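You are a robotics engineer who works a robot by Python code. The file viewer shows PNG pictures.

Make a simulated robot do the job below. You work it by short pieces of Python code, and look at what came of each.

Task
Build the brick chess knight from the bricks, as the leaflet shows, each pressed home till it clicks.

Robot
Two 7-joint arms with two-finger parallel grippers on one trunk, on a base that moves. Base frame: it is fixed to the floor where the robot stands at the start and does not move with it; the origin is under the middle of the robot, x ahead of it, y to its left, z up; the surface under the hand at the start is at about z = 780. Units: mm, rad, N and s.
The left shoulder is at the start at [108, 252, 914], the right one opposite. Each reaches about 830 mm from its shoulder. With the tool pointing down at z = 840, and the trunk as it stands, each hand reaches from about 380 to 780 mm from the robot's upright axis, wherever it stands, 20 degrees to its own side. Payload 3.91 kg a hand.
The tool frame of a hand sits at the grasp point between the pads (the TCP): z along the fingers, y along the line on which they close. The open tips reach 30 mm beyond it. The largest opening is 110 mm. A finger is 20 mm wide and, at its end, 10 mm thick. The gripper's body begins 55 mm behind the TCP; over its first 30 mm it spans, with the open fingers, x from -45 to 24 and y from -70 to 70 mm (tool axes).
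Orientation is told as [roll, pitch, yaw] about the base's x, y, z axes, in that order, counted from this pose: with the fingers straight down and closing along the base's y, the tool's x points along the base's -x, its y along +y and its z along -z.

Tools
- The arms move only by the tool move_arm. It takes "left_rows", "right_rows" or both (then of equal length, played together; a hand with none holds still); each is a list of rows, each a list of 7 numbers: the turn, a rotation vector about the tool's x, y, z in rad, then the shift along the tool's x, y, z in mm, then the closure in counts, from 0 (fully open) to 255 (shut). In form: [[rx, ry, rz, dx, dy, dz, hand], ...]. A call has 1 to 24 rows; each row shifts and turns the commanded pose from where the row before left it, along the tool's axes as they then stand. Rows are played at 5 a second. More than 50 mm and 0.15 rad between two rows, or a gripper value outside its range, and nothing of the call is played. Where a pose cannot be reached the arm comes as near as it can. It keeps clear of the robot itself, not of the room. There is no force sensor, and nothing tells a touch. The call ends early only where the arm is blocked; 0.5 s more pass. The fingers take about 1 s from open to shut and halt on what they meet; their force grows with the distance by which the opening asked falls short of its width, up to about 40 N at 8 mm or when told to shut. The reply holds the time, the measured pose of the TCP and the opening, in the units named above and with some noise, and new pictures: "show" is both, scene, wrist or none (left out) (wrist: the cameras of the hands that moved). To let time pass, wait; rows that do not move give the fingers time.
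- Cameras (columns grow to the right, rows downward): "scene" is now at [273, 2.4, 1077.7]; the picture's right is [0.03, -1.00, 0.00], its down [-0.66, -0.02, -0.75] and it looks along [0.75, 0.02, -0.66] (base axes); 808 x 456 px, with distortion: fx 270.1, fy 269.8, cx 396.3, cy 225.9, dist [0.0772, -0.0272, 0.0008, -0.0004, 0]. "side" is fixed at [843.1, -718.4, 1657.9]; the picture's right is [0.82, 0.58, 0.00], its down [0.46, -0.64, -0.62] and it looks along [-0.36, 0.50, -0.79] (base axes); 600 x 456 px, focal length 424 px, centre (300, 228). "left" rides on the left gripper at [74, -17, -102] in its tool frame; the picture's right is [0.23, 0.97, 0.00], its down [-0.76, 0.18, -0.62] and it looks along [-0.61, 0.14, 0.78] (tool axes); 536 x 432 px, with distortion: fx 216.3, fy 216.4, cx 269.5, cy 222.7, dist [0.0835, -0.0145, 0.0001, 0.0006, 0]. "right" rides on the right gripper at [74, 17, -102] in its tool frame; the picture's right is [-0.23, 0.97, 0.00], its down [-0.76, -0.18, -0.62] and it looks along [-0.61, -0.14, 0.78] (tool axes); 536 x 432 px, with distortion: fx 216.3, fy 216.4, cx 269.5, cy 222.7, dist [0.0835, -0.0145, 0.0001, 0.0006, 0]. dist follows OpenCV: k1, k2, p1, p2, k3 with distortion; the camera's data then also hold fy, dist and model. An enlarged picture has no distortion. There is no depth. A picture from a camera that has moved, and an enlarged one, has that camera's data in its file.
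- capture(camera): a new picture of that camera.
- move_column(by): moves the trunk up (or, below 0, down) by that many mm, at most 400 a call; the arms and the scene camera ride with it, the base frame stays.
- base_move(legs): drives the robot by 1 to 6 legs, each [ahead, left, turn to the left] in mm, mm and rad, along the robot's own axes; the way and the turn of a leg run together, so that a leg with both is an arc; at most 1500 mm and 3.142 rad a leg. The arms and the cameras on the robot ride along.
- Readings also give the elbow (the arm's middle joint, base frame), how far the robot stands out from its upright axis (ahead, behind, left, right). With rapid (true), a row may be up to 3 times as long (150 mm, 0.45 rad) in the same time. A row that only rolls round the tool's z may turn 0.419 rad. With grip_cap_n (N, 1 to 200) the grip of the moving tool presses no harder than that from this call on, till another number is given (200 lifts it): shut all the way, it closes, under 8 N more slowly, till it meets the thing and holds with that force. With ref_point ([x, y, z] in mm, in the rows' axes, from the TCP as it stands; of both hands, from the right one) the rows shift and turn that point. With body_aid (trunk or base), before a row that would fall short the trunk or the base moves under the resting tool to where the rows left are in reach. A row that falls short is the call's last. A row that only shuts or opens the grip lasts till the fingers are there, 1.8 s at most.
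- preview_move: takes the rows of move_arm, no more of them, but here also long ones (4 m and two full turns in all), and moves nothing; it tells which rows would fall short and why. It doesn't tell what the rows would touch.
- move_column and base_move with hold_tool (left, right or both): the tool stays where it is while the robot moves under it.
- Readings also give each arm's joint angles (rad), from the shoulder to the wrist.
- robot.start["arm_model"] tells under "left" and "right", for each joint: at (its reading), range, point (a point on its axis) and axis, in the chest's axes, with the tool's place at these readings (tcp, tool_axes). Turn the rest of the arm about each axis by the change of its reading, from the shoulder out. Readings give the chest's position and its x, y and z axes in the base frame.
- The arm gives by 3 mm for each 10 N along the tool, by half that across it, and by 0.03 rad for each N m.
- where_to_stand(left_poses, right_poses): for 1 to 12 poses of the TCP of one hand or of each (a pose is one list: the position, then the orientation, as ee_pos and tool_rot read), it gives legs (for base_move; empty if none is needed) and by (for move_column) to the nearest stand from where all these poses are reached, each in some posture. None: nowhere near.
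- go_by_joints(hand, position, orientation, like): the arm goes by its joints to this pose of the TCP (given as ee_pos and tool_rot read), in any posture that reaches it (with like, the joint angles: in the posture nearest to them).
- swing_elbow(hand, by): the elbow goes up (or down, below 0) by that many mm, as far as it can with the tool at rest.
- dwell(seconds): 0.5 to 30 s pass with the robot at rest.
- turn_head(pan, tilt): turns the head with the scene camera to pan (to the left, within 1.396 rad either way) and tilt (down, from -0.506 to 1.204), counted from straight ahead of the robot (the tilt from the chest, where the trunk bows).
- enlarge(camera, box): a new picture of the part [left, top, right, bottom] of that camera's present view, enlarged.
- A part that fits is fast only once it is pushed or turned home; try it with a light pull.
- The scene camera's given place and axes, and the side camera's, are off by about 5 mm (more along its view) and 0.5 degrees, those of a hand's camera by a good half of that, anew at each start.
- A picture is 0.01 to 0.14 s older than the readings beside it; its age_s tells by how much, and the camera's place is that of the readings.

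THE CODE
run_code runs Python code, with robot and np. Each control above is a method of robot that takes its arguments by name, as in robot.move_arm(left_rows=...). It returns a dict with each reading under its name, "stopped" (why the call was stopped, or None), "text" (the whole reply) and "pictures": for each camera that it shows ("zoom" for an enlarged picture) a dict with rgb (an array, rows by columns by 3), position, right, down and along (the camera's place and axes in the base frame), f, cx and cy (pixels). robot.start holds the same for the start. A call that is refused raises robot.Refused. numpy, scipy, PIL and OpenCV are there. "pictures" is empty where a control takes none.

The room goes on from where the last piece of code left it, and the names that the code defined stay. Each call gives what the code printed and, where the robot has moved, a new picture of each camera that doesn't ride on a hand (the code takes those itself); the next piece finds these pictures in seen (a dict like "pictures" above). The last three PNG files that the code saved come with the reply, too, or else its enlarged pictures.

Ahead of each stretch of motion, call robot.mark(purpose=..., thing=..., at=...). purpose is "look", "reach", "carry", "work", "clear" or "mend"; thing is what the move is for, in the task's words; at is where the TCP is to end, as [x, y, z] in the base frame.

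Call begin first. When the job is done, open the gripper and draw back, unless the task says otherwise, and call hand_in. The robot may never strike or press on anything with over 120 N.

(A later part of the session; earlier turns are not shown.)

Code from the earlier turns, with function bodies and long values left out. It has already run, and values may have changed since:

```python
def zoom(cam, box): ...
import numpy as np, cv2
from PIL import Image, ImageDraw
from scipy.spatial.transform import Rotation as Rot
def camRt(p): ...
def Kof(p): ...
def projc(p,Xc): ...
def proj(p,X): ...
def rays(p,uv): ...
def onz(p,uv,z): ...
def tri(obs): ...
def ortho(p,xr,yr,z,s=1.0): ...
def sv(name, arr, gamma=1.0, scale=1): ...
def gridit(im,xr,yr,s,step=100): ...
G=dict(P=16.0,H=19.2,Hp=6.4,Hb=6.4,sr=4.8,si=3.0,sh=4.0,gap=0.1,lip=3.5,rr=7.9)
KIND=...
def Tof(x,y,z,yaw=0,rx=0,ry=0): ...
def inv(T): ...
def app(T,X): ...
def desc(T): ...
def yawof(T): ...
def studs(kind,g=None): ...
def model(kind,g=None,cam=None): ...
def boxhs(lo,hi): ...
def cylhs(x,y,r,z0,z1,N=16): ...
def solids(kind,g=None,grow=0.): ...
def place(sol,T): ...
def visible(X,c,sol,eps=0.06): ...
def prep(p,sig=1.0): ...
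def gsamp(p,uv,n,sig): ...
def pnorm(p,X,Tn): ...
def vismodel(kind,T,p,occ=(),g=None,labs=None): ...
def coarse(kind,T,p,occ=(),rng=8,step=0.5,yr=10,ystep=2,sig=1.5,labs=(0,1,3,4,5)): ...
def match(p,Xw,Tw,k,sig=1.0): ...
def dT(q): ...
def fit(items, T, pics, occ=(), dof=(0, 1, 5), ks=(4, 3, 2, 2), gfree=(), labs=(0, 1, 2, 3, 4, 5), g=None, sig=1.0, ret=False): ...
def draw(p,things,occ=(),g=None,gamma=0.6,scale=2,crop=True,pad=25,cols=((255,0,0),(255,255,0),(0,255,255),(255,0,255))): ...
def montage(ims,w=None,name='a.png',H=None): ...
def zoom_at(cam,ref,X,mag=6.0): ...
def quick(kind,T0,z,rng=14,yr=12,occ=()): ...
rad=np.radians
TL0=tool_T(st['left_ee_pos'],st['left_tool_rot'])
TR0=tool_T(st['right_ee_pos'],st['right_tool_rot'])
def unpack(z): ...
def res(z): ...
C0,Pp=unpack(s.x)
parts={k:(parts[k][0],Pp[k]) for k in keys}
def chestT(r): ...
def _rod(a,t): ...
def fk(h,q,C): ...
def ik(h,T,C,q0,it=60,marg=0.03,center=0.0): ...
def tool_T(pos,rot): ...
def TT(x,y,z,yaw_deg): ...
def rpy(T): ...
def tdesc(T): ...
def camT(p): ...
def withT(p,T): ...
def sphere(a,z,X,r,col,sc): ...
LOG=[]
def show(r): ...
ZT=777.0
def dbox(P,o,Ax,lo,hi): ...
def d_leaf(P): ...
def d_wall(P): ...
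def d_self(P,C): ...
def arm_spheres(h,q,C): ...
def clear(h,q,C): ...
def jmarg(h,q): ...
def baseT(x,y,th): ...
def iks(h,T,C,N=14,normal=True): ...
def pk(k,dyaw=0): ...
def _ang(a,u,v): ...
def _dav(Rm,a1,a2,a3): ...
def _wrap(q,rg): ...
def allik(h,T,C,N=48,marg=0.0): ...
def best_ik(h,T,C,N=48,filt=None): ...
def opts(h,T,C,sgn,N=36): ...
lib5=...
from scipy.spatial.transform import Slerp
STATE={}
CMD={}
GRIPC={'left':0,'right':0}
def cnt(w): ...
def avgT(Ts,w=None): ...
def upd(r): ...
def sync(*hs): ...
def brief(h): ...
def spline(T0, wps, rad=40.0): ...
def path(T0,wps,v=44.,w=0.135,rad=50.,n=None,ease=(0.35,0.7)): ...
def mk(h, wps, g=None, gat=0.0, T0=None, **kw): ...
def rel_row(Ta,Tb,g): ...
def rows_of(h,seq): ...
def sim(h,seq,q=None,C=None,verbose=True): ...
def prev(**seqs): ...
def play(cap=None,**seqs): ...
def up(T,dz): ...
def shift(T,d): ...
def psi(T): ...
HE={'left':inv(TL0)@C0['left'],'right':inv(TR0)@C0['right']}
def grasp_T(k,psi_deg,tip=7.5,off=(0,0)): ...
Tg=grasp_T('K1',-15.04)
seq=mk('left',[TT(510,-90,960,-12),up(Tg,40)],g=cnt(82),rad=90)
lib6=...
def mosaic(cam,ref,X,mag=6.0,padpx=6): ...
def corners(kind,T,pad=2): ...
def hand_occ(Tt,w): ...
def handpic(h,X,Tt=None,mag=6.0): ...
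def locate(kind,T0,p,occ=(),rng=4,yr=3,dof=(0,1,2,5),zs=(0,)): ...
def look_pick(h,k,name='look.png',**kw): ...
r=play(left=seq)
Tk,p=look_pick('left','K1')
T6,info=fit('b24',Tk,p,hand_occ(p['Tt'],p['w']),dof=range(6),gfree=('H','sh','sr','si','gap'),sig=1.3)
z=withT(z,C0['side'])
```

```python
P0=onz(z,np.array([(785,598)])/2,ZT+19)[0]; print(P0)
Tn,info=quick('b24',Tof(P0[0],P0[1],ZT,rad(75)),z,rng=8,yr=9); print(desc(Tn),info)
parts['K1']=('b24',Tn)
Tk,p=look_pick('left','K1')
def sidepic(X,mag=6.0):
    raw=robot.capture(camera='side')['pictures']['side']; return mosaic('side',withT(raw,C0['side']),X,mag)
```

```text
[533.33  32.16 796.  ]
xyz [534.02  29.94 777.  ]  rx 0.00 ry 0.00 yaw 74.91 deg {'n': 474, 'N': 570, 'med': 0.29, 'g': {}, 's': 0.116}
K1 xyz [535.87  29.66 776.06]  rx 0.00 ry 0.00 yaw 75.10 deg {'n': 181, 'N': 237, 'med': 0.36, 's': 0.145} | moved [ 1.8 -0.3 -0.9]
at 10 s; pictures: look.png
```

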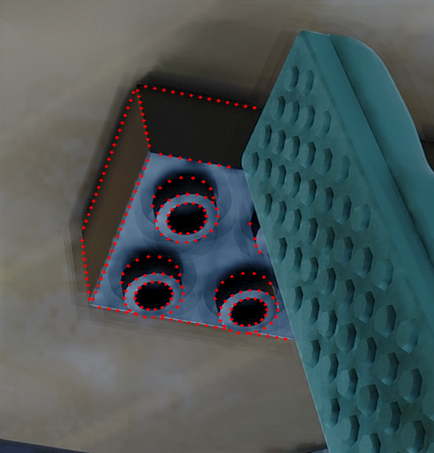

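```python
Tg=grasp_T('K1',-15.0)
robot.mark(purpose='reach',thing='first black 2x4 brick',at=[534,30,815])
seq=mk('left',[up(Tg,28)])
sim('left',seq)
r=play(left=seq)
Tk,p=look_pick('left','K1')
T6,info=fit('b24',Tk,p,hand_occ(p['Tt'],p['w']),dof=range(6),gfree=('H','sh','sr','si','gap'),sig=1.3); print(desc(T6),info)
T6,info=fit('b24',Tk,p,hand_occ(p['Tt'],p['w']),dof=range(6),sig=1.3); print(desc(T6),info)
print(np.round(inv(STATE['left'])@camT(p['raw']),3))
```

```text
sim left rows 4 err 0.0 jm 0.16 {'leaf': 78, 'wall': 152, 'table': 201, 'self': 170} q [ 2.04  1.24 -1.77  2.14 -1.71  1.37 -2.48] el [ 328.  251. 1097.]
left t=11.3 stop=None [533.57  29.4  841.32] rpy [ -0.12   0.09 -15.2 ] w=82.1 | vs cmd [ 0.3 -0.6  1.2] [0.12 0.09 0.2 ] | q [ 2.01  1.23 -1.75  2.14 -1.72  1.38 -2.48] el [ 330.  254. 1098.] | clr {'leaf': 77}
K1 xyz [534.14  29.68 776.45]  rx 0.00 ry 0.00 yaw 75.18 deg {'n': 461, 'N': 537, 'med': 0.64, 's': 0.146} | moved [ 0.1 -0.3 -0.6]
xyz [533.94  29.69 777.19]  rx 0.18 ry 0.09 yaw 75.13 deg {'n': 460, 'N': 537, 'med': 0.27, 'g': {'H': np.float64(18.46), 'sh': np.float64(4.0), 'sr': np.float64(4.62), 'si': np.float64(3.07), 'gap': np.float64(0.24)}}
xyz [534.18  29.69 776.42]  rx -0.08 ry -0.06 yaw 75.21 deg {'n': 463, 'N': 537, 'med': 0.65, 'g': {}}
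[[   0.23   -0.76   -0.61   72.93]
 [   0.97    0.18    0.14  -18.34]
 [   0.     -0.62    0.78 -103.03]
 [   0.      0.      0.      1.  ]]
at 11 s; pictures: scene, side, look.png
```

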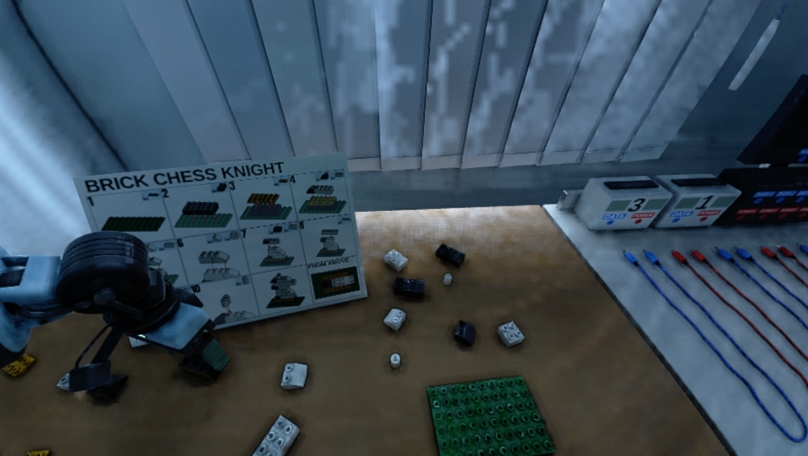

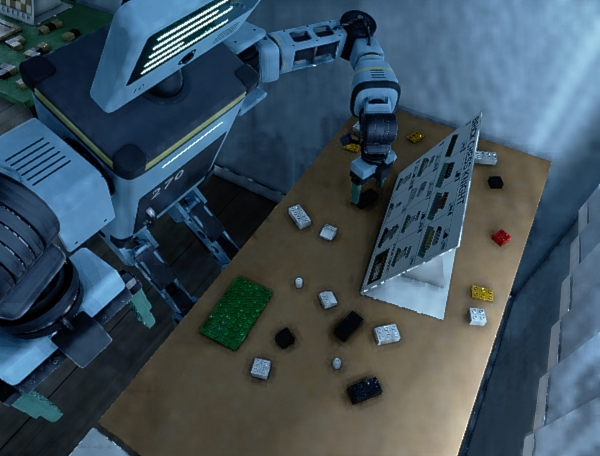

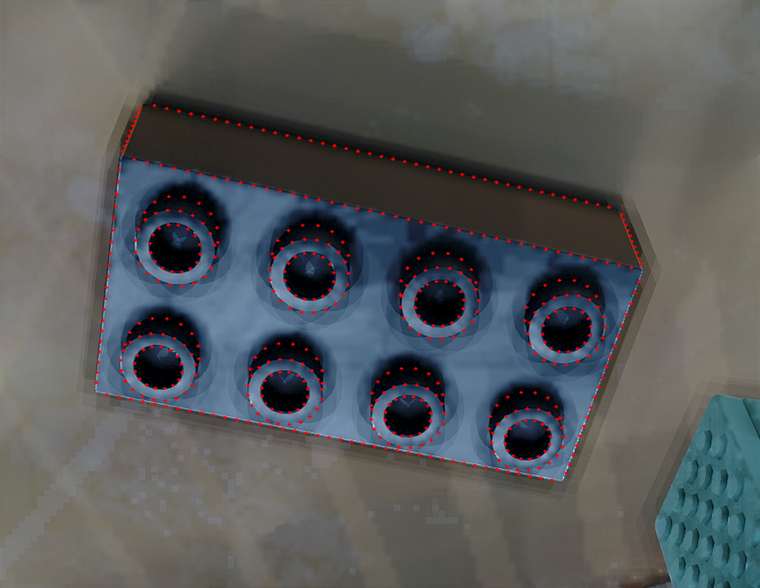

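```python
def goal(h,Tdes,Tt=None):
    # commanded pose that takes the measured tool pose Tt to Tdes
    Tt=STATE[h] if Tt is None else Tt
    return CMD[h]@inv(Tt)@Tdes
def grasp_from(T,psi_near,tip=7.5,off=(0,0),sym=90):
    yw=np.degrees(yawof(T)); ps=psi_near+((yw-psi_near+sym/2)%sym-sym/2)
    q=app(T,[off[0],off[1],0])[0]; return TT(q[0],q[1],T[2,3]+30+tip,ps)
parts['K1']=('b24',Tk)
Td=grasp_from(Tk,-15,tip=8.0); Tc=goal('left',Td); print(tdesc(Tc))
seq=mk('left',[Tc],v=14,ease=(0.6,))
seq+=[(Tc,255)]
r=play(left=seq)
Th0=Tk.copy()
p=handpic('left',corners('b24',Th0,14)); occ=hand_occ(p['Tt'],p['w'])
Th,info=locate('b24',Th0,p,occ,rng=3,zs=(-1,0,1)); print(desc(Th),info)
T6,info=fit('b24',Th,p,occ,dof=range(6),gfree=('H','sh','sr','si','gap'),sig=1.3); print(desc(T6),info)
print('in tool',desc(inv(p['Tt']@np.diag([-1.,1,-1,1]))@T6))
Image.fromarray(draw(p,[('b24',Th)],occ,scale=1,crop=False)).save('look.png')
```

```text
[534.65  30.26 815.63] rpy [  0.12  -0.09 -14.62]
left t=13.3 stop=None [534.52  29.67 814.42] rpy [ -0.01   0.02 -14.69] w=62.5 | vs cmd [-0.  -0.6  1.2] [0.14 0.11 0.08] | q [ 1.96  1.22 -1.77  2.11 -1.77  1.32 -2.47] el [ 332.  249. 1085.] | clr {'leaf': 63}
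xyz [534.4   29.31 776.56]  rx 0.00 ry 0.00 yaw 75.17 deg {'n': 380, 'N': 505, 'med': 0.76, 's': 0.133}
xyz [534.29  29.31 777.11]  rx 0.02 ry 0.15 yaw 75.08 deg {'n': 395, 'N': 505, 'med': 0.3, 'g': {'H': np.float64(18.5), 'sh': np.float64(4.15), 'sr': np.float64(4.65), 'si': np.float64(3.09), 'gap': np.float64(0.22)}}
in tool xyz [ -0.11  -0.39 -37.3 ]  rx -0.00 ry 0.14 yaw 89.77 deg
at 13 s; pictures: scene, side, look.png
```

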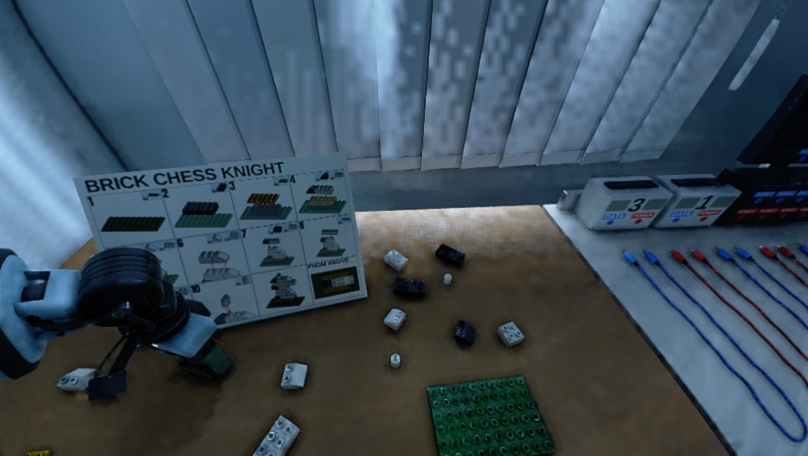

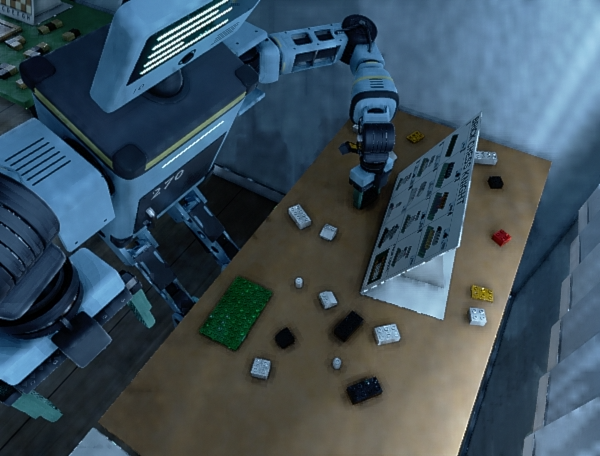

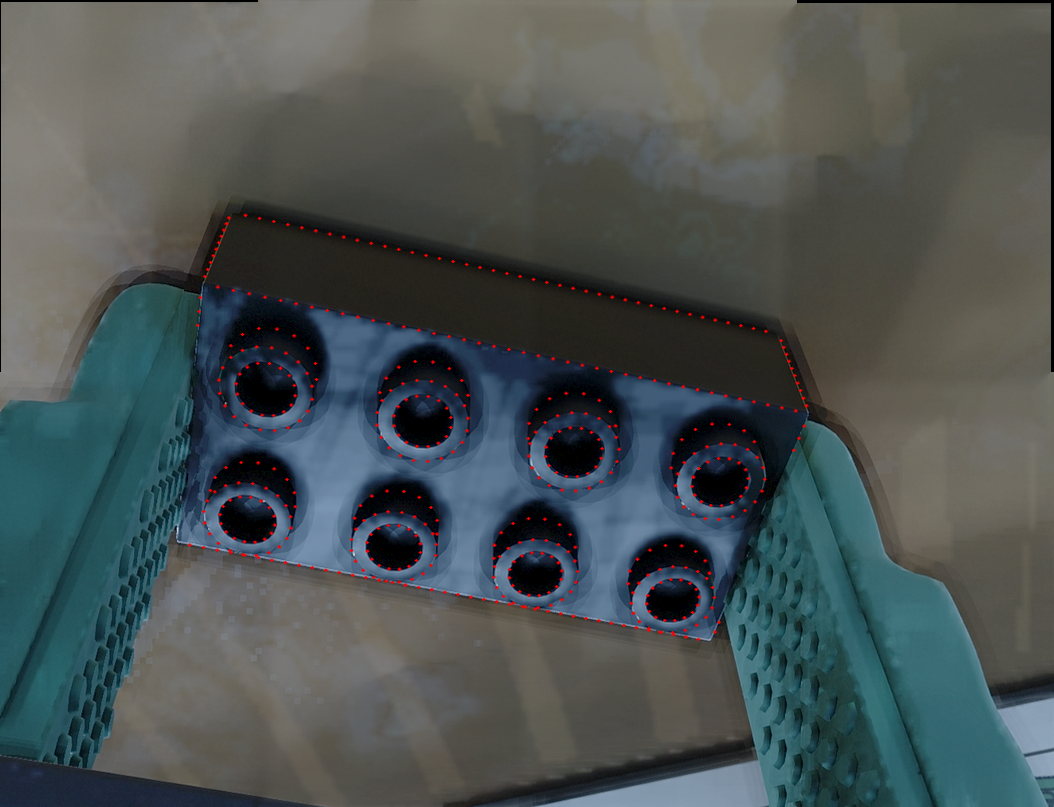

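```python
FL=np.diag([-1.,1,-1,1])
HELD={'left':('b24',inv(p['Tt'])@Th,'K1')}
def side_check(k,rng=3):
    kind,T0=parts[k]; z=sidepic(corners(kind,T0,6),6 if k!='BASE' else 5)
    T,info=quick(kind,T0,z,rng=rng,yr=3); print('side',k,desc(T),info,'moved',np.round(T[:3,3]-T0[:3,3],1)); return T,z
Tb,z=side_check('BASE')
Tb6,info=fit('base',Tb,z,dof=(0,1,2,5),gfree=('Hb','sh','sr','si','gap')); print(desc(Tb6),info)
BUILT=[]   # (kind, pose in the plate's frame, name)
SL=dict(K1=('b24',Tof(-32,0,6.4,rad(90))))
def place_T(h,Tslot):
    kind,Tin,_=HELD[h]; return Tslot@inv(Tin)
Tp=place_T('left',parts['BASE'][1]@SL['K1'][1]@Tof(0,0,0,np.pi)); print(tdesc(Tp))
Tp=TT(*Tp[:3,3],psi(Tp))
T0=CMD['left']
seq=mk('left',[TT(T0[0,3]-4,T0[1,3]-8,T0[2,3]+60,-12),TT(Tp[0,3]+3,Tp[1,3]+20,Tp[2,3]+60,94),up(Tp,14)],rad=45)
sim('left',seq); prev(left=seq)
```

```text
side BASE xyz [ 465.48 -435.76  777.  ]  rx 0.00 ry 0.00 yaw -81.75 deg {'n': 2937, 'N': 3187, 'med': 0.27, 'g': {}, 's': 0.181} moved [-0.  0.  0.]
xyz [ 465.77 -435.96  783.47]  rx 0.00 ry 0.00 yaw -81.76 deg {'n': 3199, 'N': 3350, 'med': 0.17, 'g': {'Hb': np.float64(0.09), 'sh': np.float64(4.27), 'sr': np.float64(4.63), 'si': np.float64(2.8), 'gap': np.float64(0.09)}}
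[ 460.54 -404.17  821.25] rpy [-0.01  0.02 98.37]
 sim left rows 19 err 0.0 jm 0.24 {'leaf': 73, 'wall': 153, 'table': 189, 'self': 112} q [ 1.91 -0.05 -1.68  1.78 -1.76  1.51  0.42] el [ 516. -102. 1049.]
 preview: every row is in reach
at 13 s; pictures: scene, side, 186_zoom.png, 187_zoom.png
```

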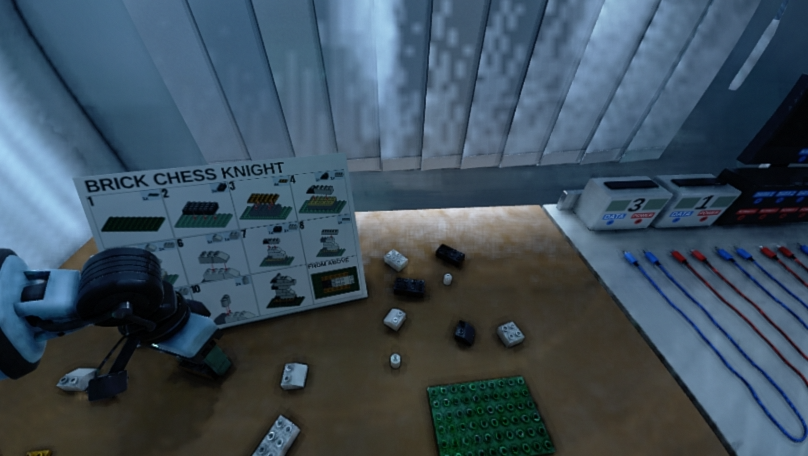

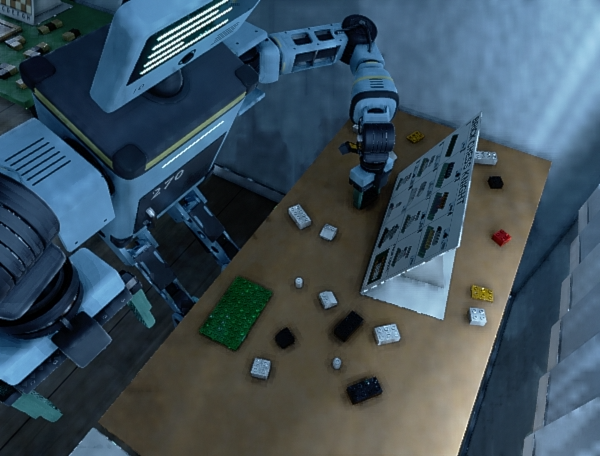

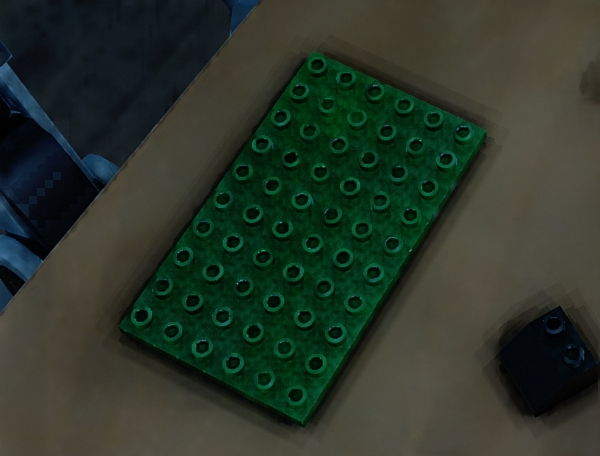

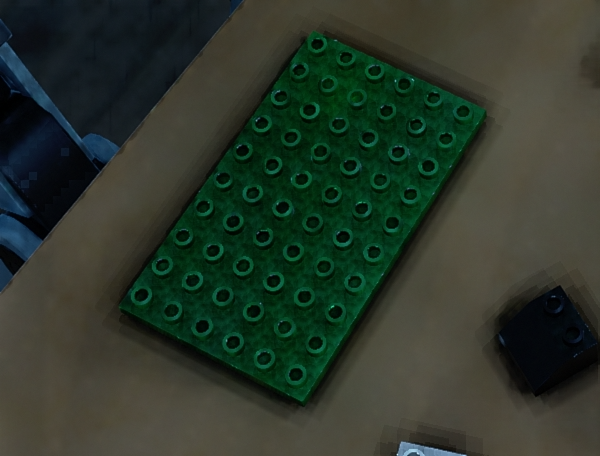

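```python
robot.mark(purpose='carry',thing='first black 2x4 brick',at=[float(v) for v in np.round(Tp[:3,3])])
r=play(left=seq)
h='left'; Tt=STATE[h]; kind,Tin,_=HELD[h]; TB=parts['BASE'][1]
p=handpic(h,np.vstack([corners(kind,Tt@Tin,6),app(TB,[[x,y,10] for x in(-30,50) for y in(-48,48)])])); occ=hand_occ(Tt,p['w'])
Th,info=locate(kind,Tt@Tin,p,occ,rng=1.5,yr=1); print('held',desc(Th),info, 'slip',desc(inv(Tt@Tin)@Th))
occ2=occ+place(solids(kind,grow=0.6),Th)
Tb,info=locate('base',TB,p,occ2,rng=4,yr=1,zs=(-2,0,2)); print('base',desc(Tb),info)
for nm,kd,T_,oc in(('held',kind,Th,occ),('base','base',Tb,occ2)):
    T6,info=fit(kd,T_,p,oc,dof=range(6),gfree=('sr','si'),labs=(0,1),sig=1.3); print(nm,'studs only',desc(T6),info)
    T6,info=fit(kd,T_,p,oc,dof=(0,1,2,5),gfree=('sr','si'),labs=(0,1),sig=1.3); print(nm,'studs only 4dof',desc(T6),info)
Image.fromarray(draw(p,[(kind,Th,0),('base',Tb,1)],occ,scale=1,crop=False)).save('look.png')
```

```text
left t=17.6 stop=None [ 461.32 -405.13  835.34] rpy [ 0.13  0.19 98.47] w=62.5 | vs cmd [ 1.1 -0.6 -0.1] [-0.13  0.19 -0.1 ] | q [ 1.95 -0.06 -1.7   1.77 -1.73  1.47  0.43] el [ 518. -106. 1057.] | clr {}
held xyz [ 461.54 -405.12  797.17]  rx 0.17 ry -0.15 yaw -171.72 deg {'n': 428, 'N': 505, 'med': 0.49, 's': 0.121} slip xyz [ 0.05 -0.12 -0.31]  rx 0.00 ry 0.00 yaw -0.05 deg
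base xyz [ 465.49 -433.24  777.6 ]  rx 0.00 ry 0.00 yaw -81.66 deg {'n': 1570, 'N': 1730, 'med': 0.52, 's': 0.147}
held studs only xyz [ 461.6  -405.    797.27]  rx -0.20 ry 0.02 yaw -171.81 deg {'n': 277, 'N': 288, 'med': 0.37, 'g': {'sr': np.float64(4.63), 'si': np.float64(2.96)}}
held studs only 4dof xyz [ 461.56 -405.18  797.3 ]  rx 0.17 ry -0.15 yaw -171.71 deg {'n': 273, 'N': 288, 'med': 0.34, 'g': {'sr': np.float64(4.63), 'si': np.float64(2.95)}}
base studs only xyz [ 465.52 -433.25  777.63]  rx 0.17 ry 0.08 yaw -81.69 deg {'n': 1174, 'N': 1282, 'med': 0.47, 'g': {'sr': np.float64(4.67), 'si': np.float64(2.94)}}
base studs only 4dof xyz [ 465.51 -433.25  777.63]  rx 0.00 ry 0.00 yaw -81.66 deg {'n': 1175, 'N': 1282, 'med': 0.51, 'g': {'sr': np.float64(4.67), 'si': np.float64(2.94)}}
at 18 s; pictures: scene, side, look.png
```

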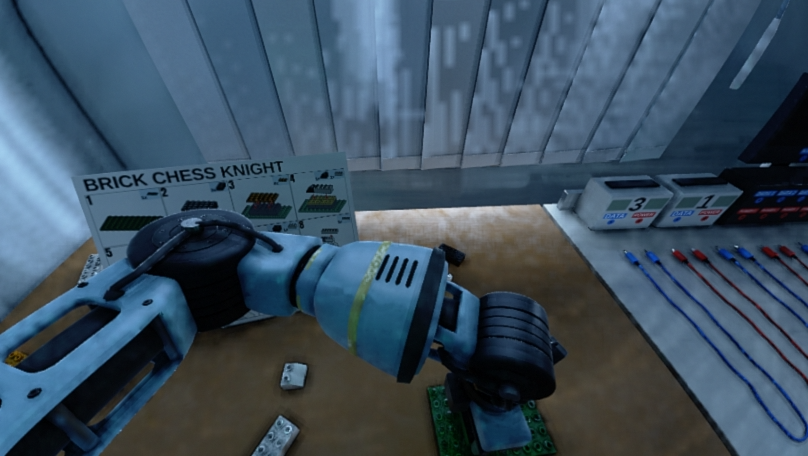

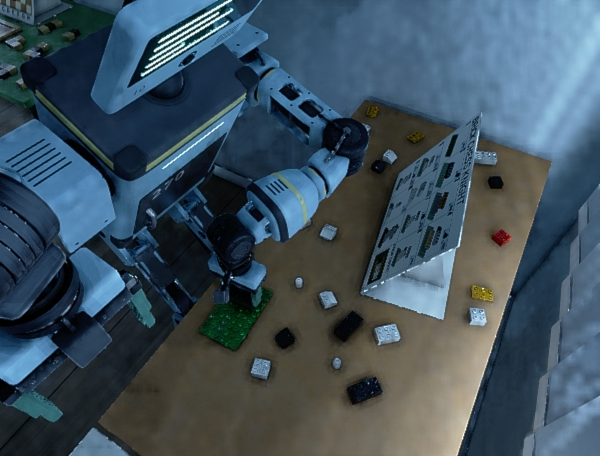

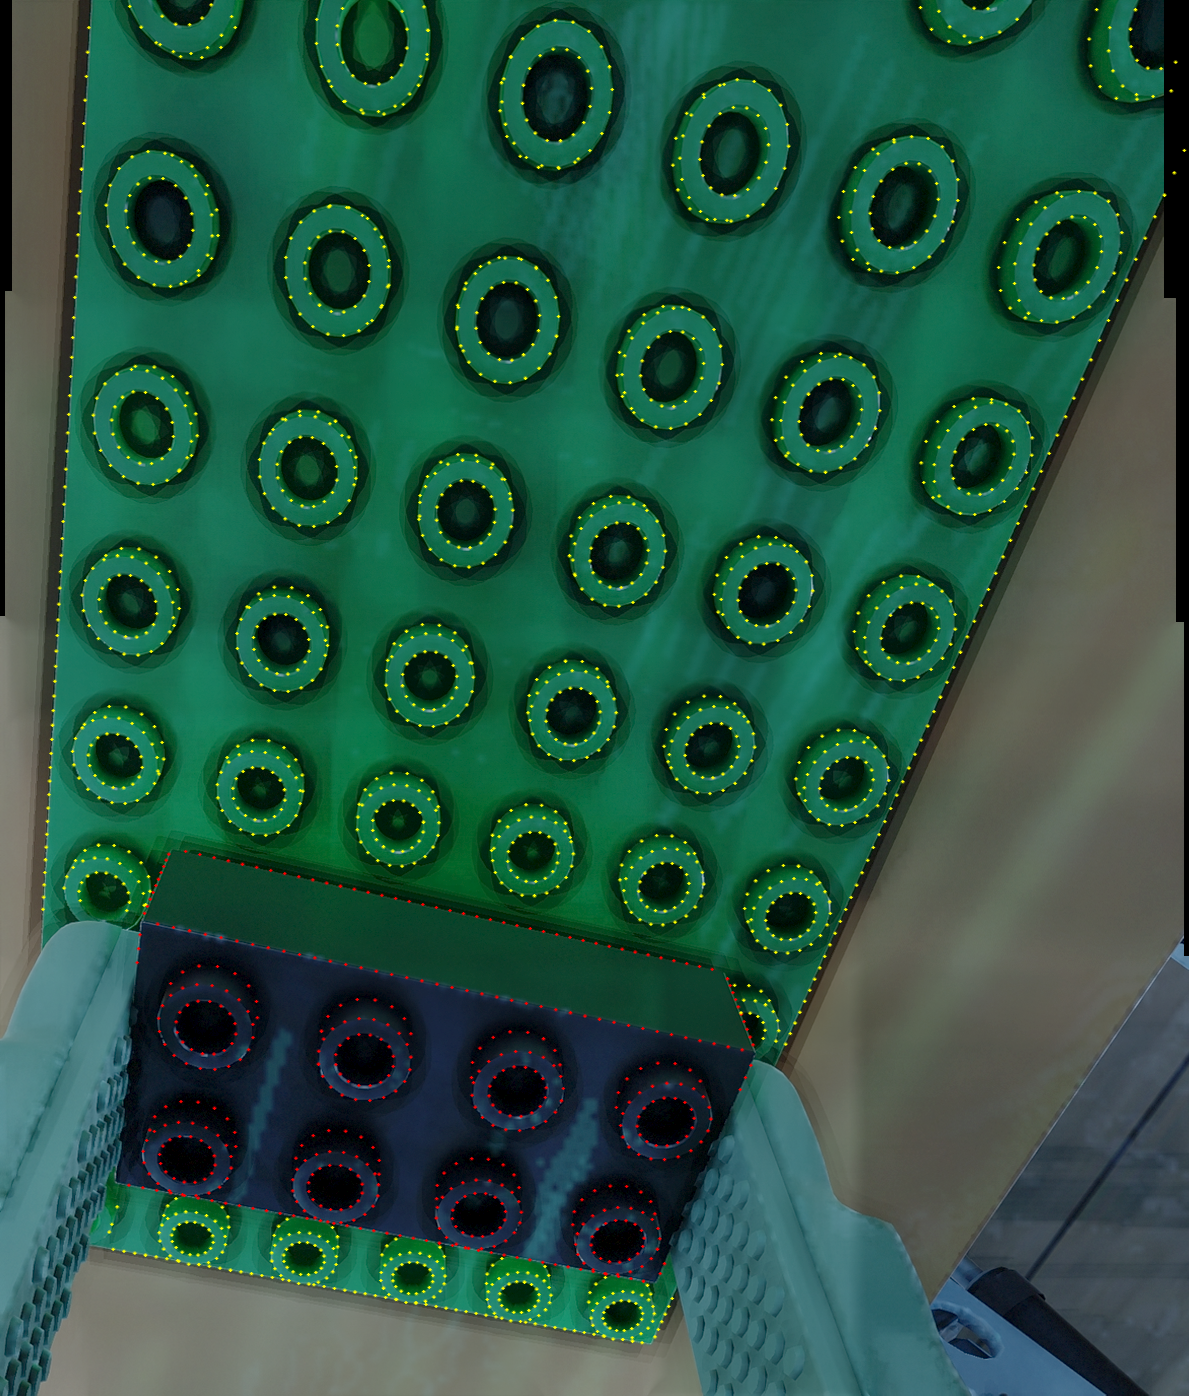

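```python
lib7 = r'''
def refine(kind,T,p,occ,dof=(0,1,2,5),items=None):
    T,info=fit(items or kind,T,p,occ,dof=dof,gfree=('sr','si'),labs=(0,1),sig=1.3,ks=(2.5,2)); info['g']={k:float(v) for k,v in info['g'].items()}
    return T,info
def sym_near(kind,Tslot,Th):
    n,m,_=KIND[kind]
    if kind=='slope': return Tslot
    if kind=='round': return Tslot@Tof(0,0,0,yawof(inv(Tslot)@Th))
    s=np.pi/2 if n==m else np.pi; d=yawof(inv(Tslot)@Th)
    return Tslot@Tof(0,0,0,np.round(d/s)*s)
def err_of(kind,Th,Tb,slot):
    Ts=sym_near(kind,Tb@slot,Th); E=inv(Tb)@Th; S=inv(Tb)@Ts
    d=E[:3,3]-S[:3,3]; rv=np.degrees(Rot.from_matrix(E[:3,:3]@S[:3,:3].T).as_rotvec())
    return Ts,d,rv
'''
open('lib7.py','w').write(lib7); exec(lib7)
SL['K1']=('b24',Tof(-32,0,6.3,rad(90)))
def look_place(h,slot,name='look.png',rng=2,region=(-30,40),six=True):
    global Th,Tb,p
    Tt=STATE[h]; kind,Tin,nm=HELD[h]; TB=parts['BASE'][1]
    p=handpic(h,np.vstack([corners(kind,Tt@Tin,6),app(TB,[[x,y,10] for x in region for y in(-44,44)])])); occ=hand_occ(Tt,p['w'])
    Th,info=locate(kind,Tt@Tin,p,occ,rng=2,yr=1,zs=(-1,0,1,2)); Th,i2=refine(kind,Th,p,occ,dof=range(6) if six else (0,1,2,5)); print('held',info,i2,'slip',desc(inv(Tt@Tin)@Th))
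    occ2=occ+place(solids(kind,grow=0.6),Th)+[s for k2,T2,_ in BUILT for s in place(solids(k2,grow=0.4),TB@T2)]
    Tb,info=locate('base',TB,p,occ2,rng=rng+1,yr=1,zs=(-1.5,0,1.5)); Tb,i2=refine('base',Tb,p,occ2,dof=range(6)); print('base',desc(Tb),info,i2)
    Ts,d,rv=err_of(kind,Th,Tb,slot); print('ERR in plate frame',d,'rot deg',rv)
    Image.fromarray(draw(p,[(kind,Th,0),('base',Tb,1)]+[(k2,Tb@T2,2) for k2,T2,_ in BUILT],occ,scale=1,crop=False)).save(name)
    return Ts,d,rv
Th,_=refine(kind,Th,p,occ,dof=range(6)); Tb,_=refine('base',Tb,p,occ2,dof=range(6))
Ts,d,rv=err_of(kind,Th,Tb,SL['K1'][1]); print(d,rv)
HELD['left']=(kind,inv(p['Tt'])@Th,'K1'); parts['BASE']=('base',Tb)
Tc=goal('left',up(Ts,5.0)@inv(HELD['left'][1])); print(tdesc(Tc),tdesc(CMD['left']))
r=play(left=mk('left',[Tc],v=5,ease=()))
Ts,d,rv=look_place('left',SL['K1'][1])
```

```text
[ 3.45  0.26 13.29] [-0.15  0.12 -0.12]
[ 459.73 -400.67  826.98] rpy [-0.15  0.12 98.49] [ 460.54 -404.17  835.25] rpy [ 0.    0.   98.37]
left t=18.2 stop=None [ 460.47 -401.35  827.47] rpy [ 0.12  0.09 98.49] w=62.5 | vs cmd [ 0.8 -0.6 -0.5] [-0.27 -0.03 -0.  ] | q [ 1.94 -0.05 -1.72  1.78 -1.74  1.46  0.43] el [ 518.  -99. 1053.] | clr {}
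held {'n': 426, 'N': 504, 'med': 0.45, 's': 0.124} {'n': 279, 'N': 288, 'med': 0.38, 'g': {'sr': 4.62, 'si': 2.94}} slip xyz [-0.07  0.1   0.15]  rx 0.02 ry 0.13 yaw -0.08 deg
base xyz [ 466.03 -433.1   777.7 ]  rx 0.17 ry 0.02 yaw -81.66 deg {'n': 1406, 'N': 1560, 'med': 0.49, 's': 0.157} {'n': 1033, 'N': 1140, 'med': 0.49, 'g': {'sr': 4.66, 'si': 2.94}}
ERR in plate frame [-0.29 -0.49  5.53] rot deg [-0.    0.26 -0.21]
at 18 s; pictures: scene, side, look.png
```

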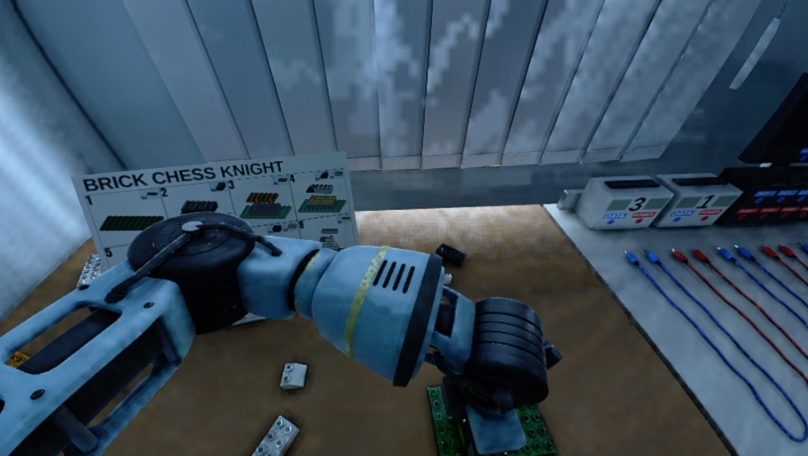

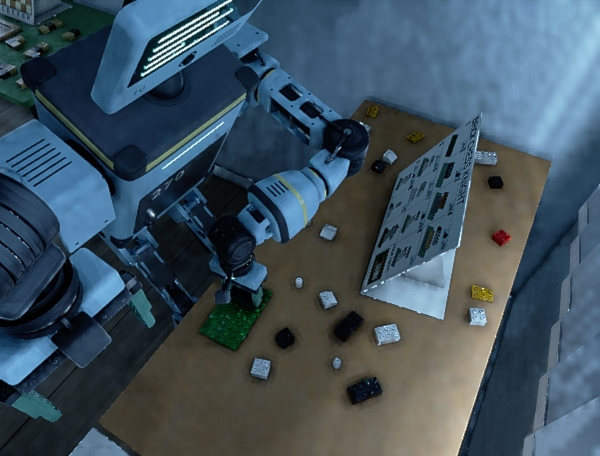

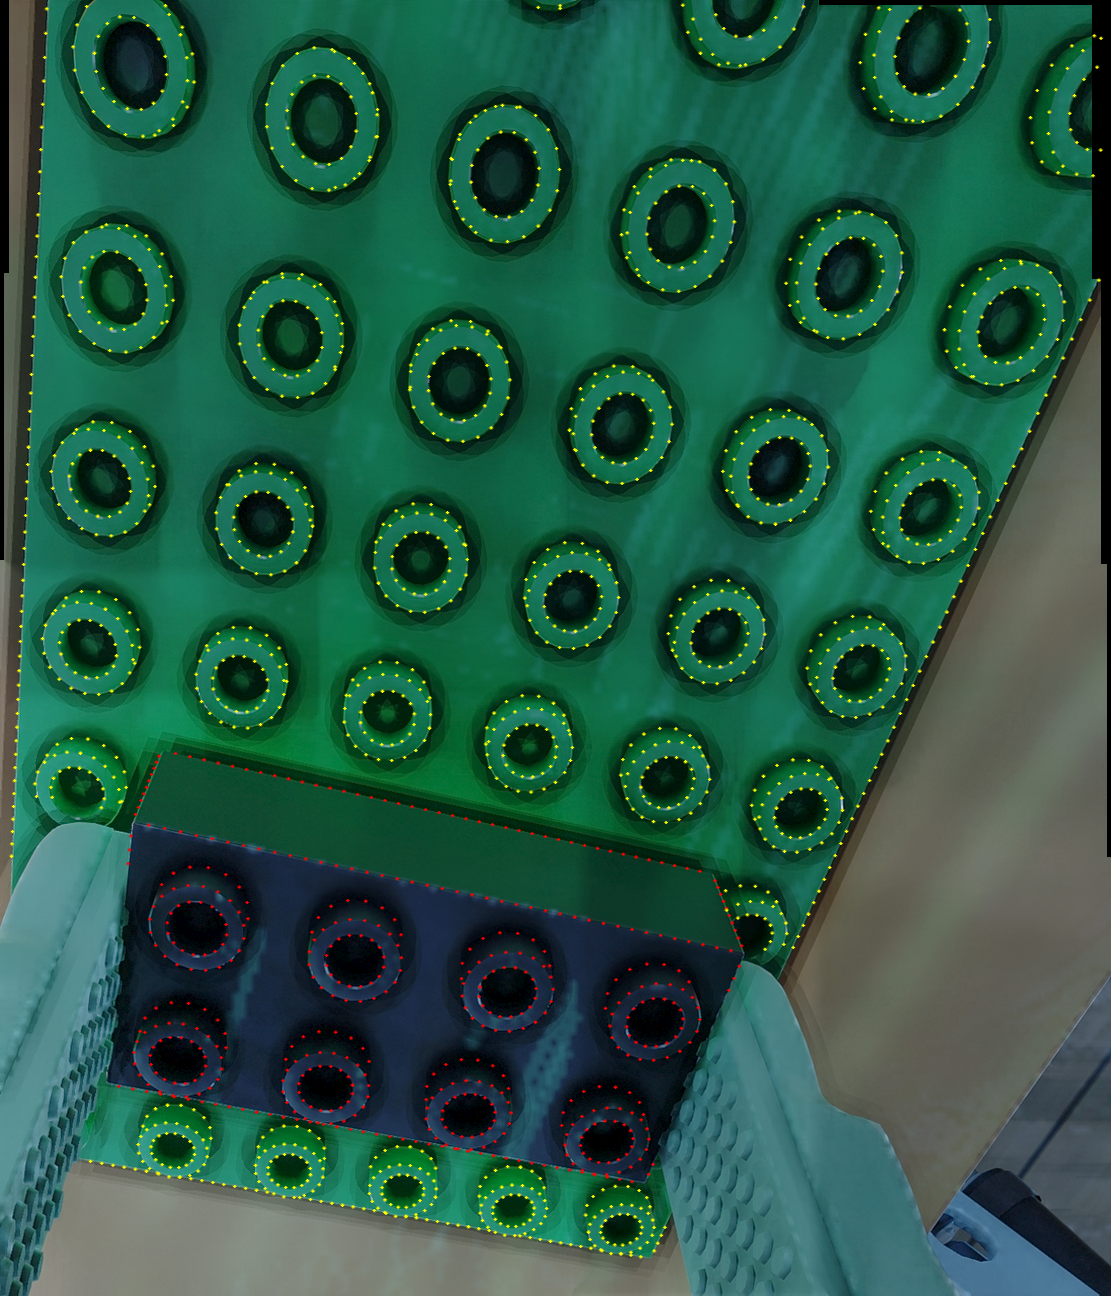

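```python
def accept(h):
    HELD[h]=(HELD[h][0],inv(p['Tt'])@Th,HELD[h][2]); parts['BASE']=('base',Tb)
accept('left')
robot.mark(purpose='work',thing='first black 2x4 brick',at=[461,-401,821])
Tseat=goal('left',Ts@inv(HELD['left'][1])); print(tdesc(Tseat))
r=play(left=[(up(Tseat,4.5),255),(up(Tseat,2),255),(up(Tseat,0),255),(up(Tseat,-1.5),255)])
Ts,d,rv=look_place('left',SL['K1'][1],region=(-30,10))
```

```text
[ 460.28 -400.72  821.46] rpy [-0.15  0.38 98.69]
left t=19.2 stop=None [ 460.72 -401.    824.48] rpy [-0.14  0.49 98.85] w=62.5 | vs cmd [ 0.4 -0.4 -4.5] [-0.01  0.11 -0.16] | q [ 1.93 -0.05 -1.72  1.78 -1.76  1.46  0.44] el [ 517. -102. 1051.] | clr {}
held {'n': 415, 'N': 504, 'med': 0.45, 's': 0.123} {'n': 278, 'N': 288, 'med': 0.36, 'g': {'sr': 4.62, 'si': 2.95}} slip xyz [ 0.06 -0.09 -0.06]  rx -0.10 ry -0.15 yaw 0.09 deg
base xyz [ 466.06 -432.95  777.23]  rx 0.08 ry 0.09 yaw -81.37 deg {'n': 957, 'N': 1025, 'med': 0.52, 's': 0.146} {'n': 704, 'N': 741, 'med': 0.46, 'g': {'sr': 4.65, 'si': 2.93}}
ERR in plate frame [-0.29  0.01  2.91] rot deg [ 0.2  -0.1  -0.04]
at 19 s; pictures: scene, side, look.png
```

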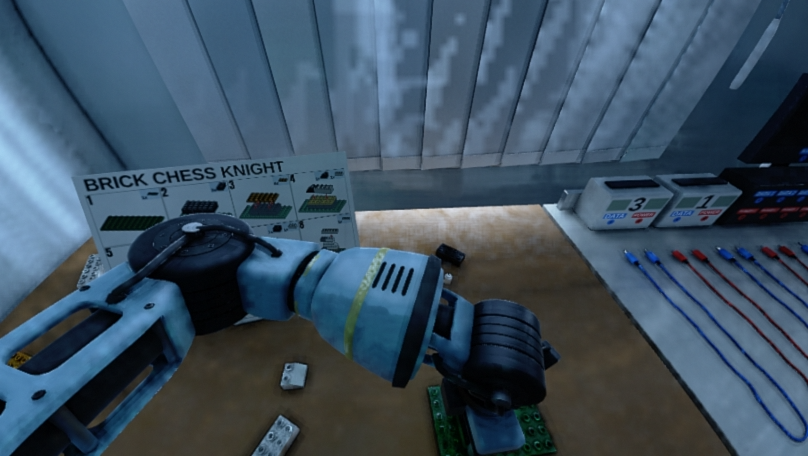

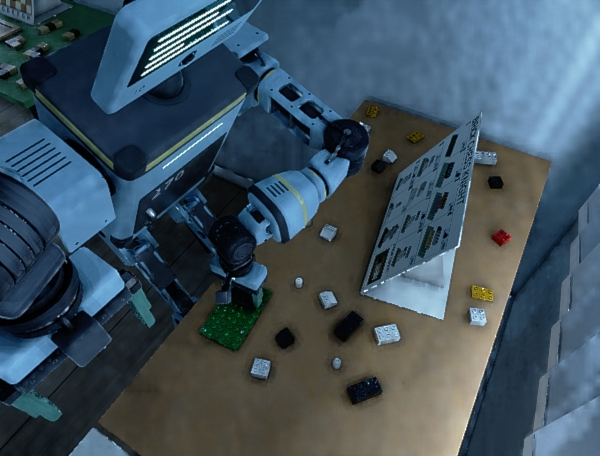

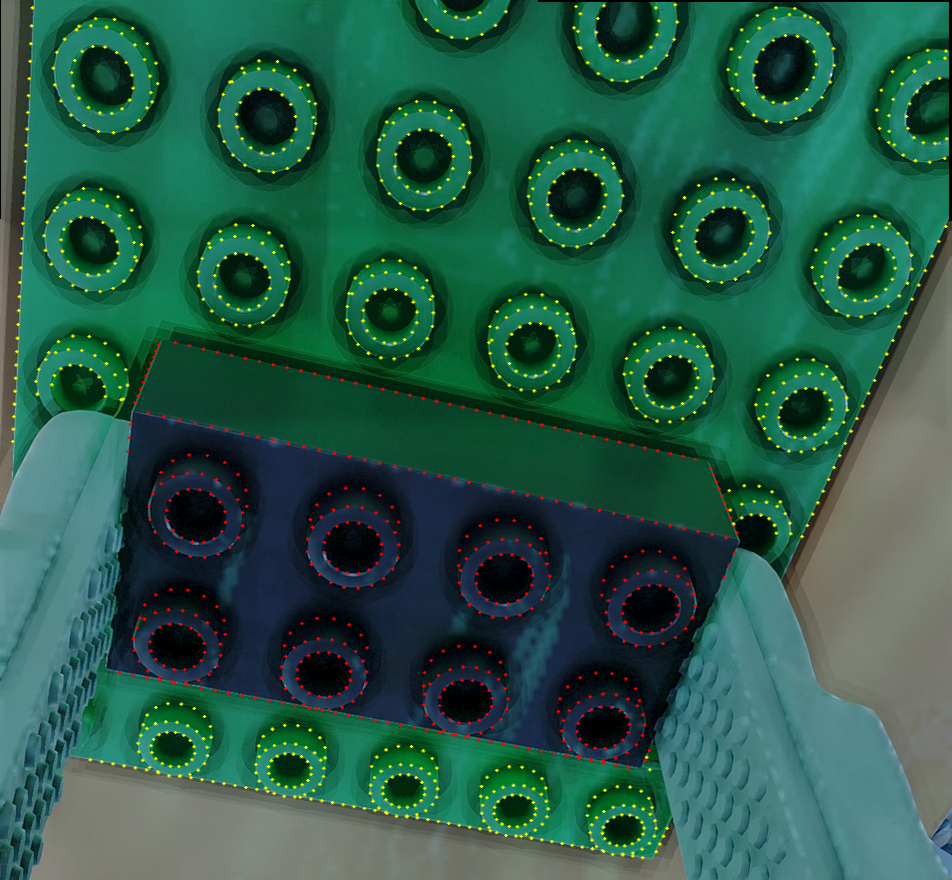

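```python
accept('left')
r=play(left=[(up(Tseat,-4),255),(up(Tseat,-6),255),(up(Tseat,-8),255)])
Ts,d,rv=look_place('left',SL['K1'][1],region=(-30,10))
```

```text
left t=20.2 stop=None [ 460.9  -401.81  821.93] rpy [-0.27  0.66 98.86] w=62.5 | vs cmd [ 1.2 -0.5 -8.5] [ 0.12  0.27 -0.18] | q [ 1.93 -0.05 -1.73  1.78 -1.76  1.45  0.44] el [ 514.  -99. 1050.] | clr {}
held {'n': 405, 'N': 504, 'med': 0.49, 's': 0.117} {'n': 272, 'N': 288, 'med': 0.31, 'g': {'sr': 4.62, 'si': 2.93}} slip xyz [-0.09  0.19  0.17]  rx 0.17 ry 0.12 yaw -0.07 deg
base xyz [ 466.34 -433.81  777.04]  rx 0.00 ry 0.05 yaw -81.34 deg {'n': 923, 'N': 1006, 'med': 0.46, 's': 0.16} {'n': 698, 'N': 735, 'med': 0.37, 'g': {'sr': 4.64, 'si': 2.94}}
ERR in plate frame [-0.05  0.09  0.75] rot deg [ 0.52 -0.4  -0.12]
at 20 s; pictures: scene, side, look.png
```

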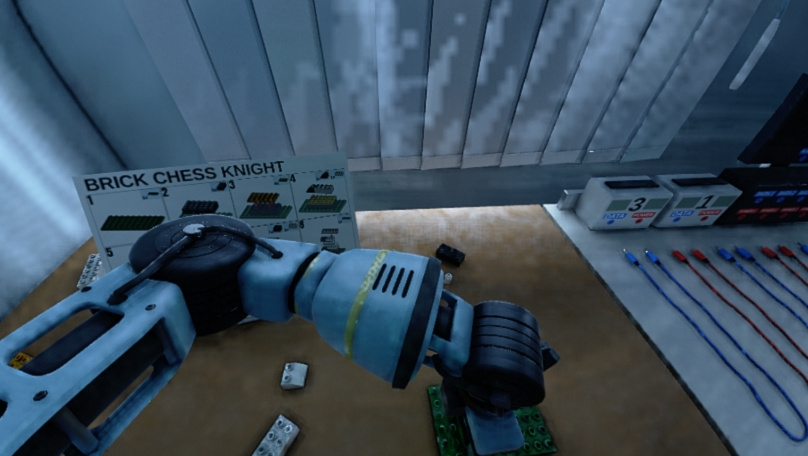

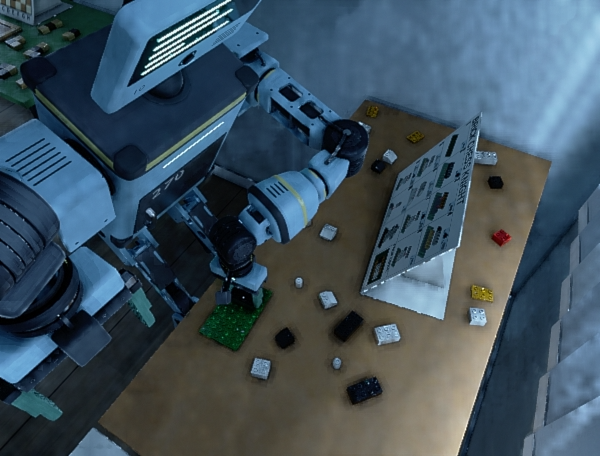

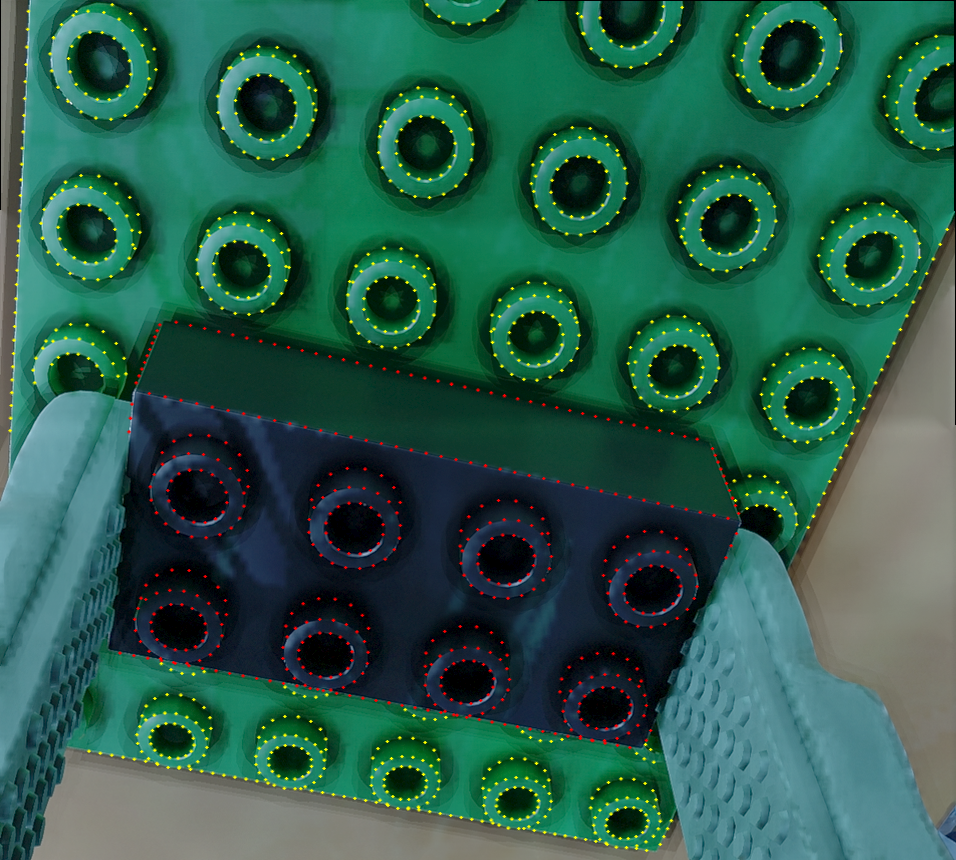

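```python
accept('left')
r=play(left=[(up(Tseat,-11),255),(up(Tseat,-13.5),255)])
Ts,d,rv=look_place('left',SL['K1'][1],region=(-30,10))
```

```text
left t=20.7 stop=None [ 460.85 -401.7   821.21] rpy [ 0.    0.53 98.75] w=62.5 | vs cmd [  1.2  -0.5 -13.2] [-0.15  0.15 -0.06] | q [ 1.92 -0.05 -1.73  1.77 -1.76  1.45  0.43] el [ 519. -100. 1051.] | clr {}
held {'n': 419, 'N': 504, 'med': 0.47, 's': 0.12} {'n': 278, 'N': 288, 'med': 0.3, 'g': {'sr': 4.62, 'si': 2.93}} slip xyz [ 0.05 -0.11 -0.07]  rx -0.13 ry -0.03 yaw 0.00 deg
base xyz [ 466.05 -433.66  776.94]  rx 0.05 ry 0.06 yaw -81.45 deg {'n': 940, 'N': 1019, 'med': 0.48, 's': 0.148} {'n': 699, 'N': 743, 'med': 0.43, 'g': {'sr': 4.65, 'si': 2.93}}
ERR in plate frame [-0.15  0.05  0.05] rot deg [ 0.17 -0.15 -0.13]
at 21 s; pictures: scene, side, look.png
```

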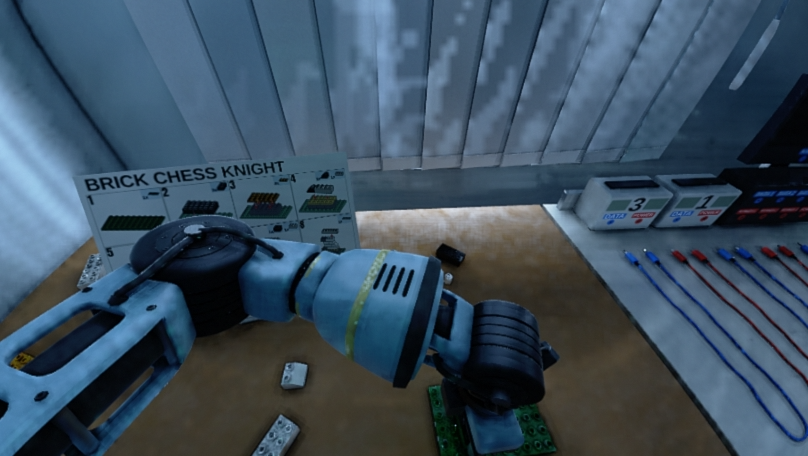

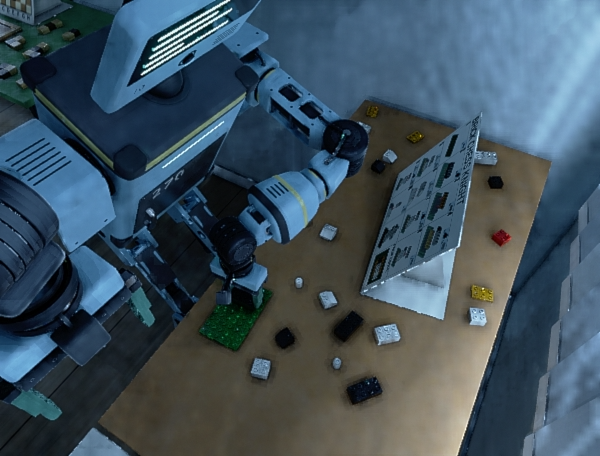

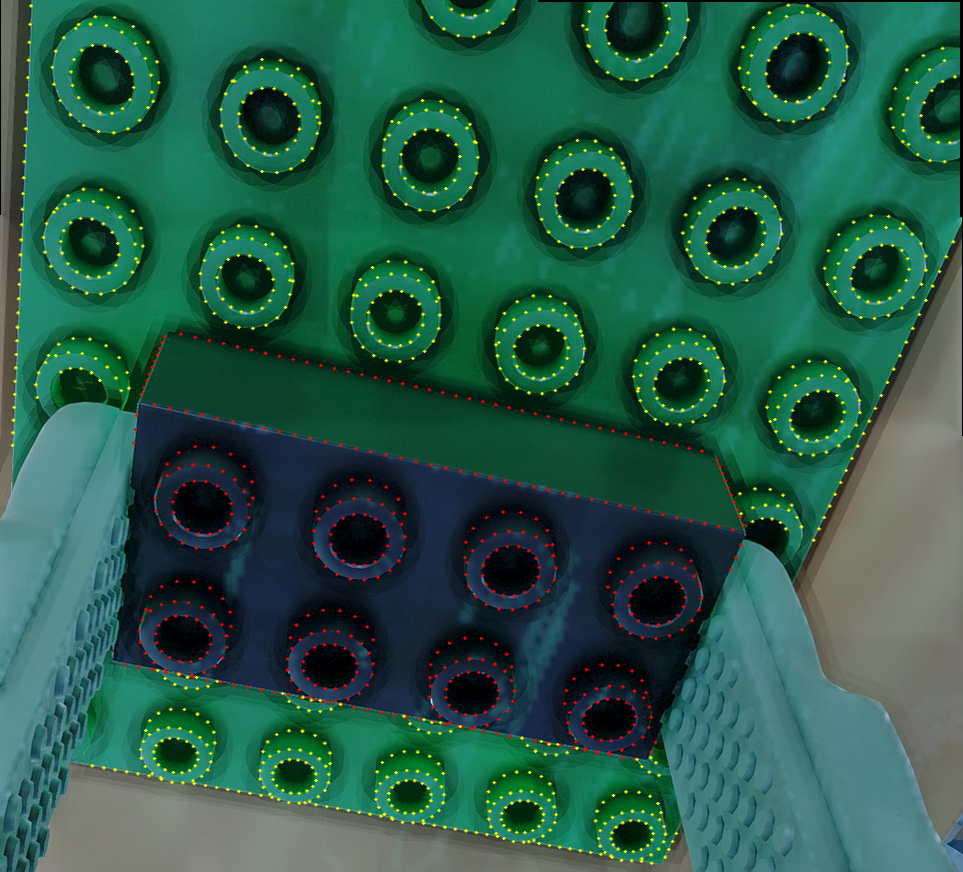

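```python
accept('left')
r=play(left=[(up(Tseat,-6),255),(up(Tseat,-1),255),(up(Tseat,2.0),255)])
Ts,d,rv=look_place('left',SL['K1'][1],region=(-30,10))
```

```text
left t=21.8 stop=None [ 460.27 -401.12  823.07] rpy [-0.2   0.38 98.8 ] w=62.5 | vs cmd [0.4 0.1 0.4] [ 0.05 -0.01 -0.11] | q [ 1.93 -0.05 -1.72  1.78 -1.76  1.46  0.44] el [ 515. -100. 1052.] | clr {}
held {'n': 377, 'N': 504, 'med': 0.52, 's': 0.116} {'n': 277, 'N': 288, 'med': 0.37, 'g': {'sr': 4.62, 'si': 2.96}} slip xyz [-0.07  0.04  0.03]  rx 0.05 ry 0.09 yaw -0.02 deg
base xyz [ 465.64 -432.92  778.77]  rx 0.25 ry 0.12 yaw -81.39 deg {'n': 936, 'N': 1029, 'med': 0.5, 's': 0.156} {'n': 719, 'N': 753, 'med': 0.37, 'g': {'sr': 4.64, 'si': 2.94}}
ERR in plate frame [-0.1   0.11  0.07] rot deg [ 0.26 -0.11 -0.16]
at 22 s; pictures: scene, side, look.png
```

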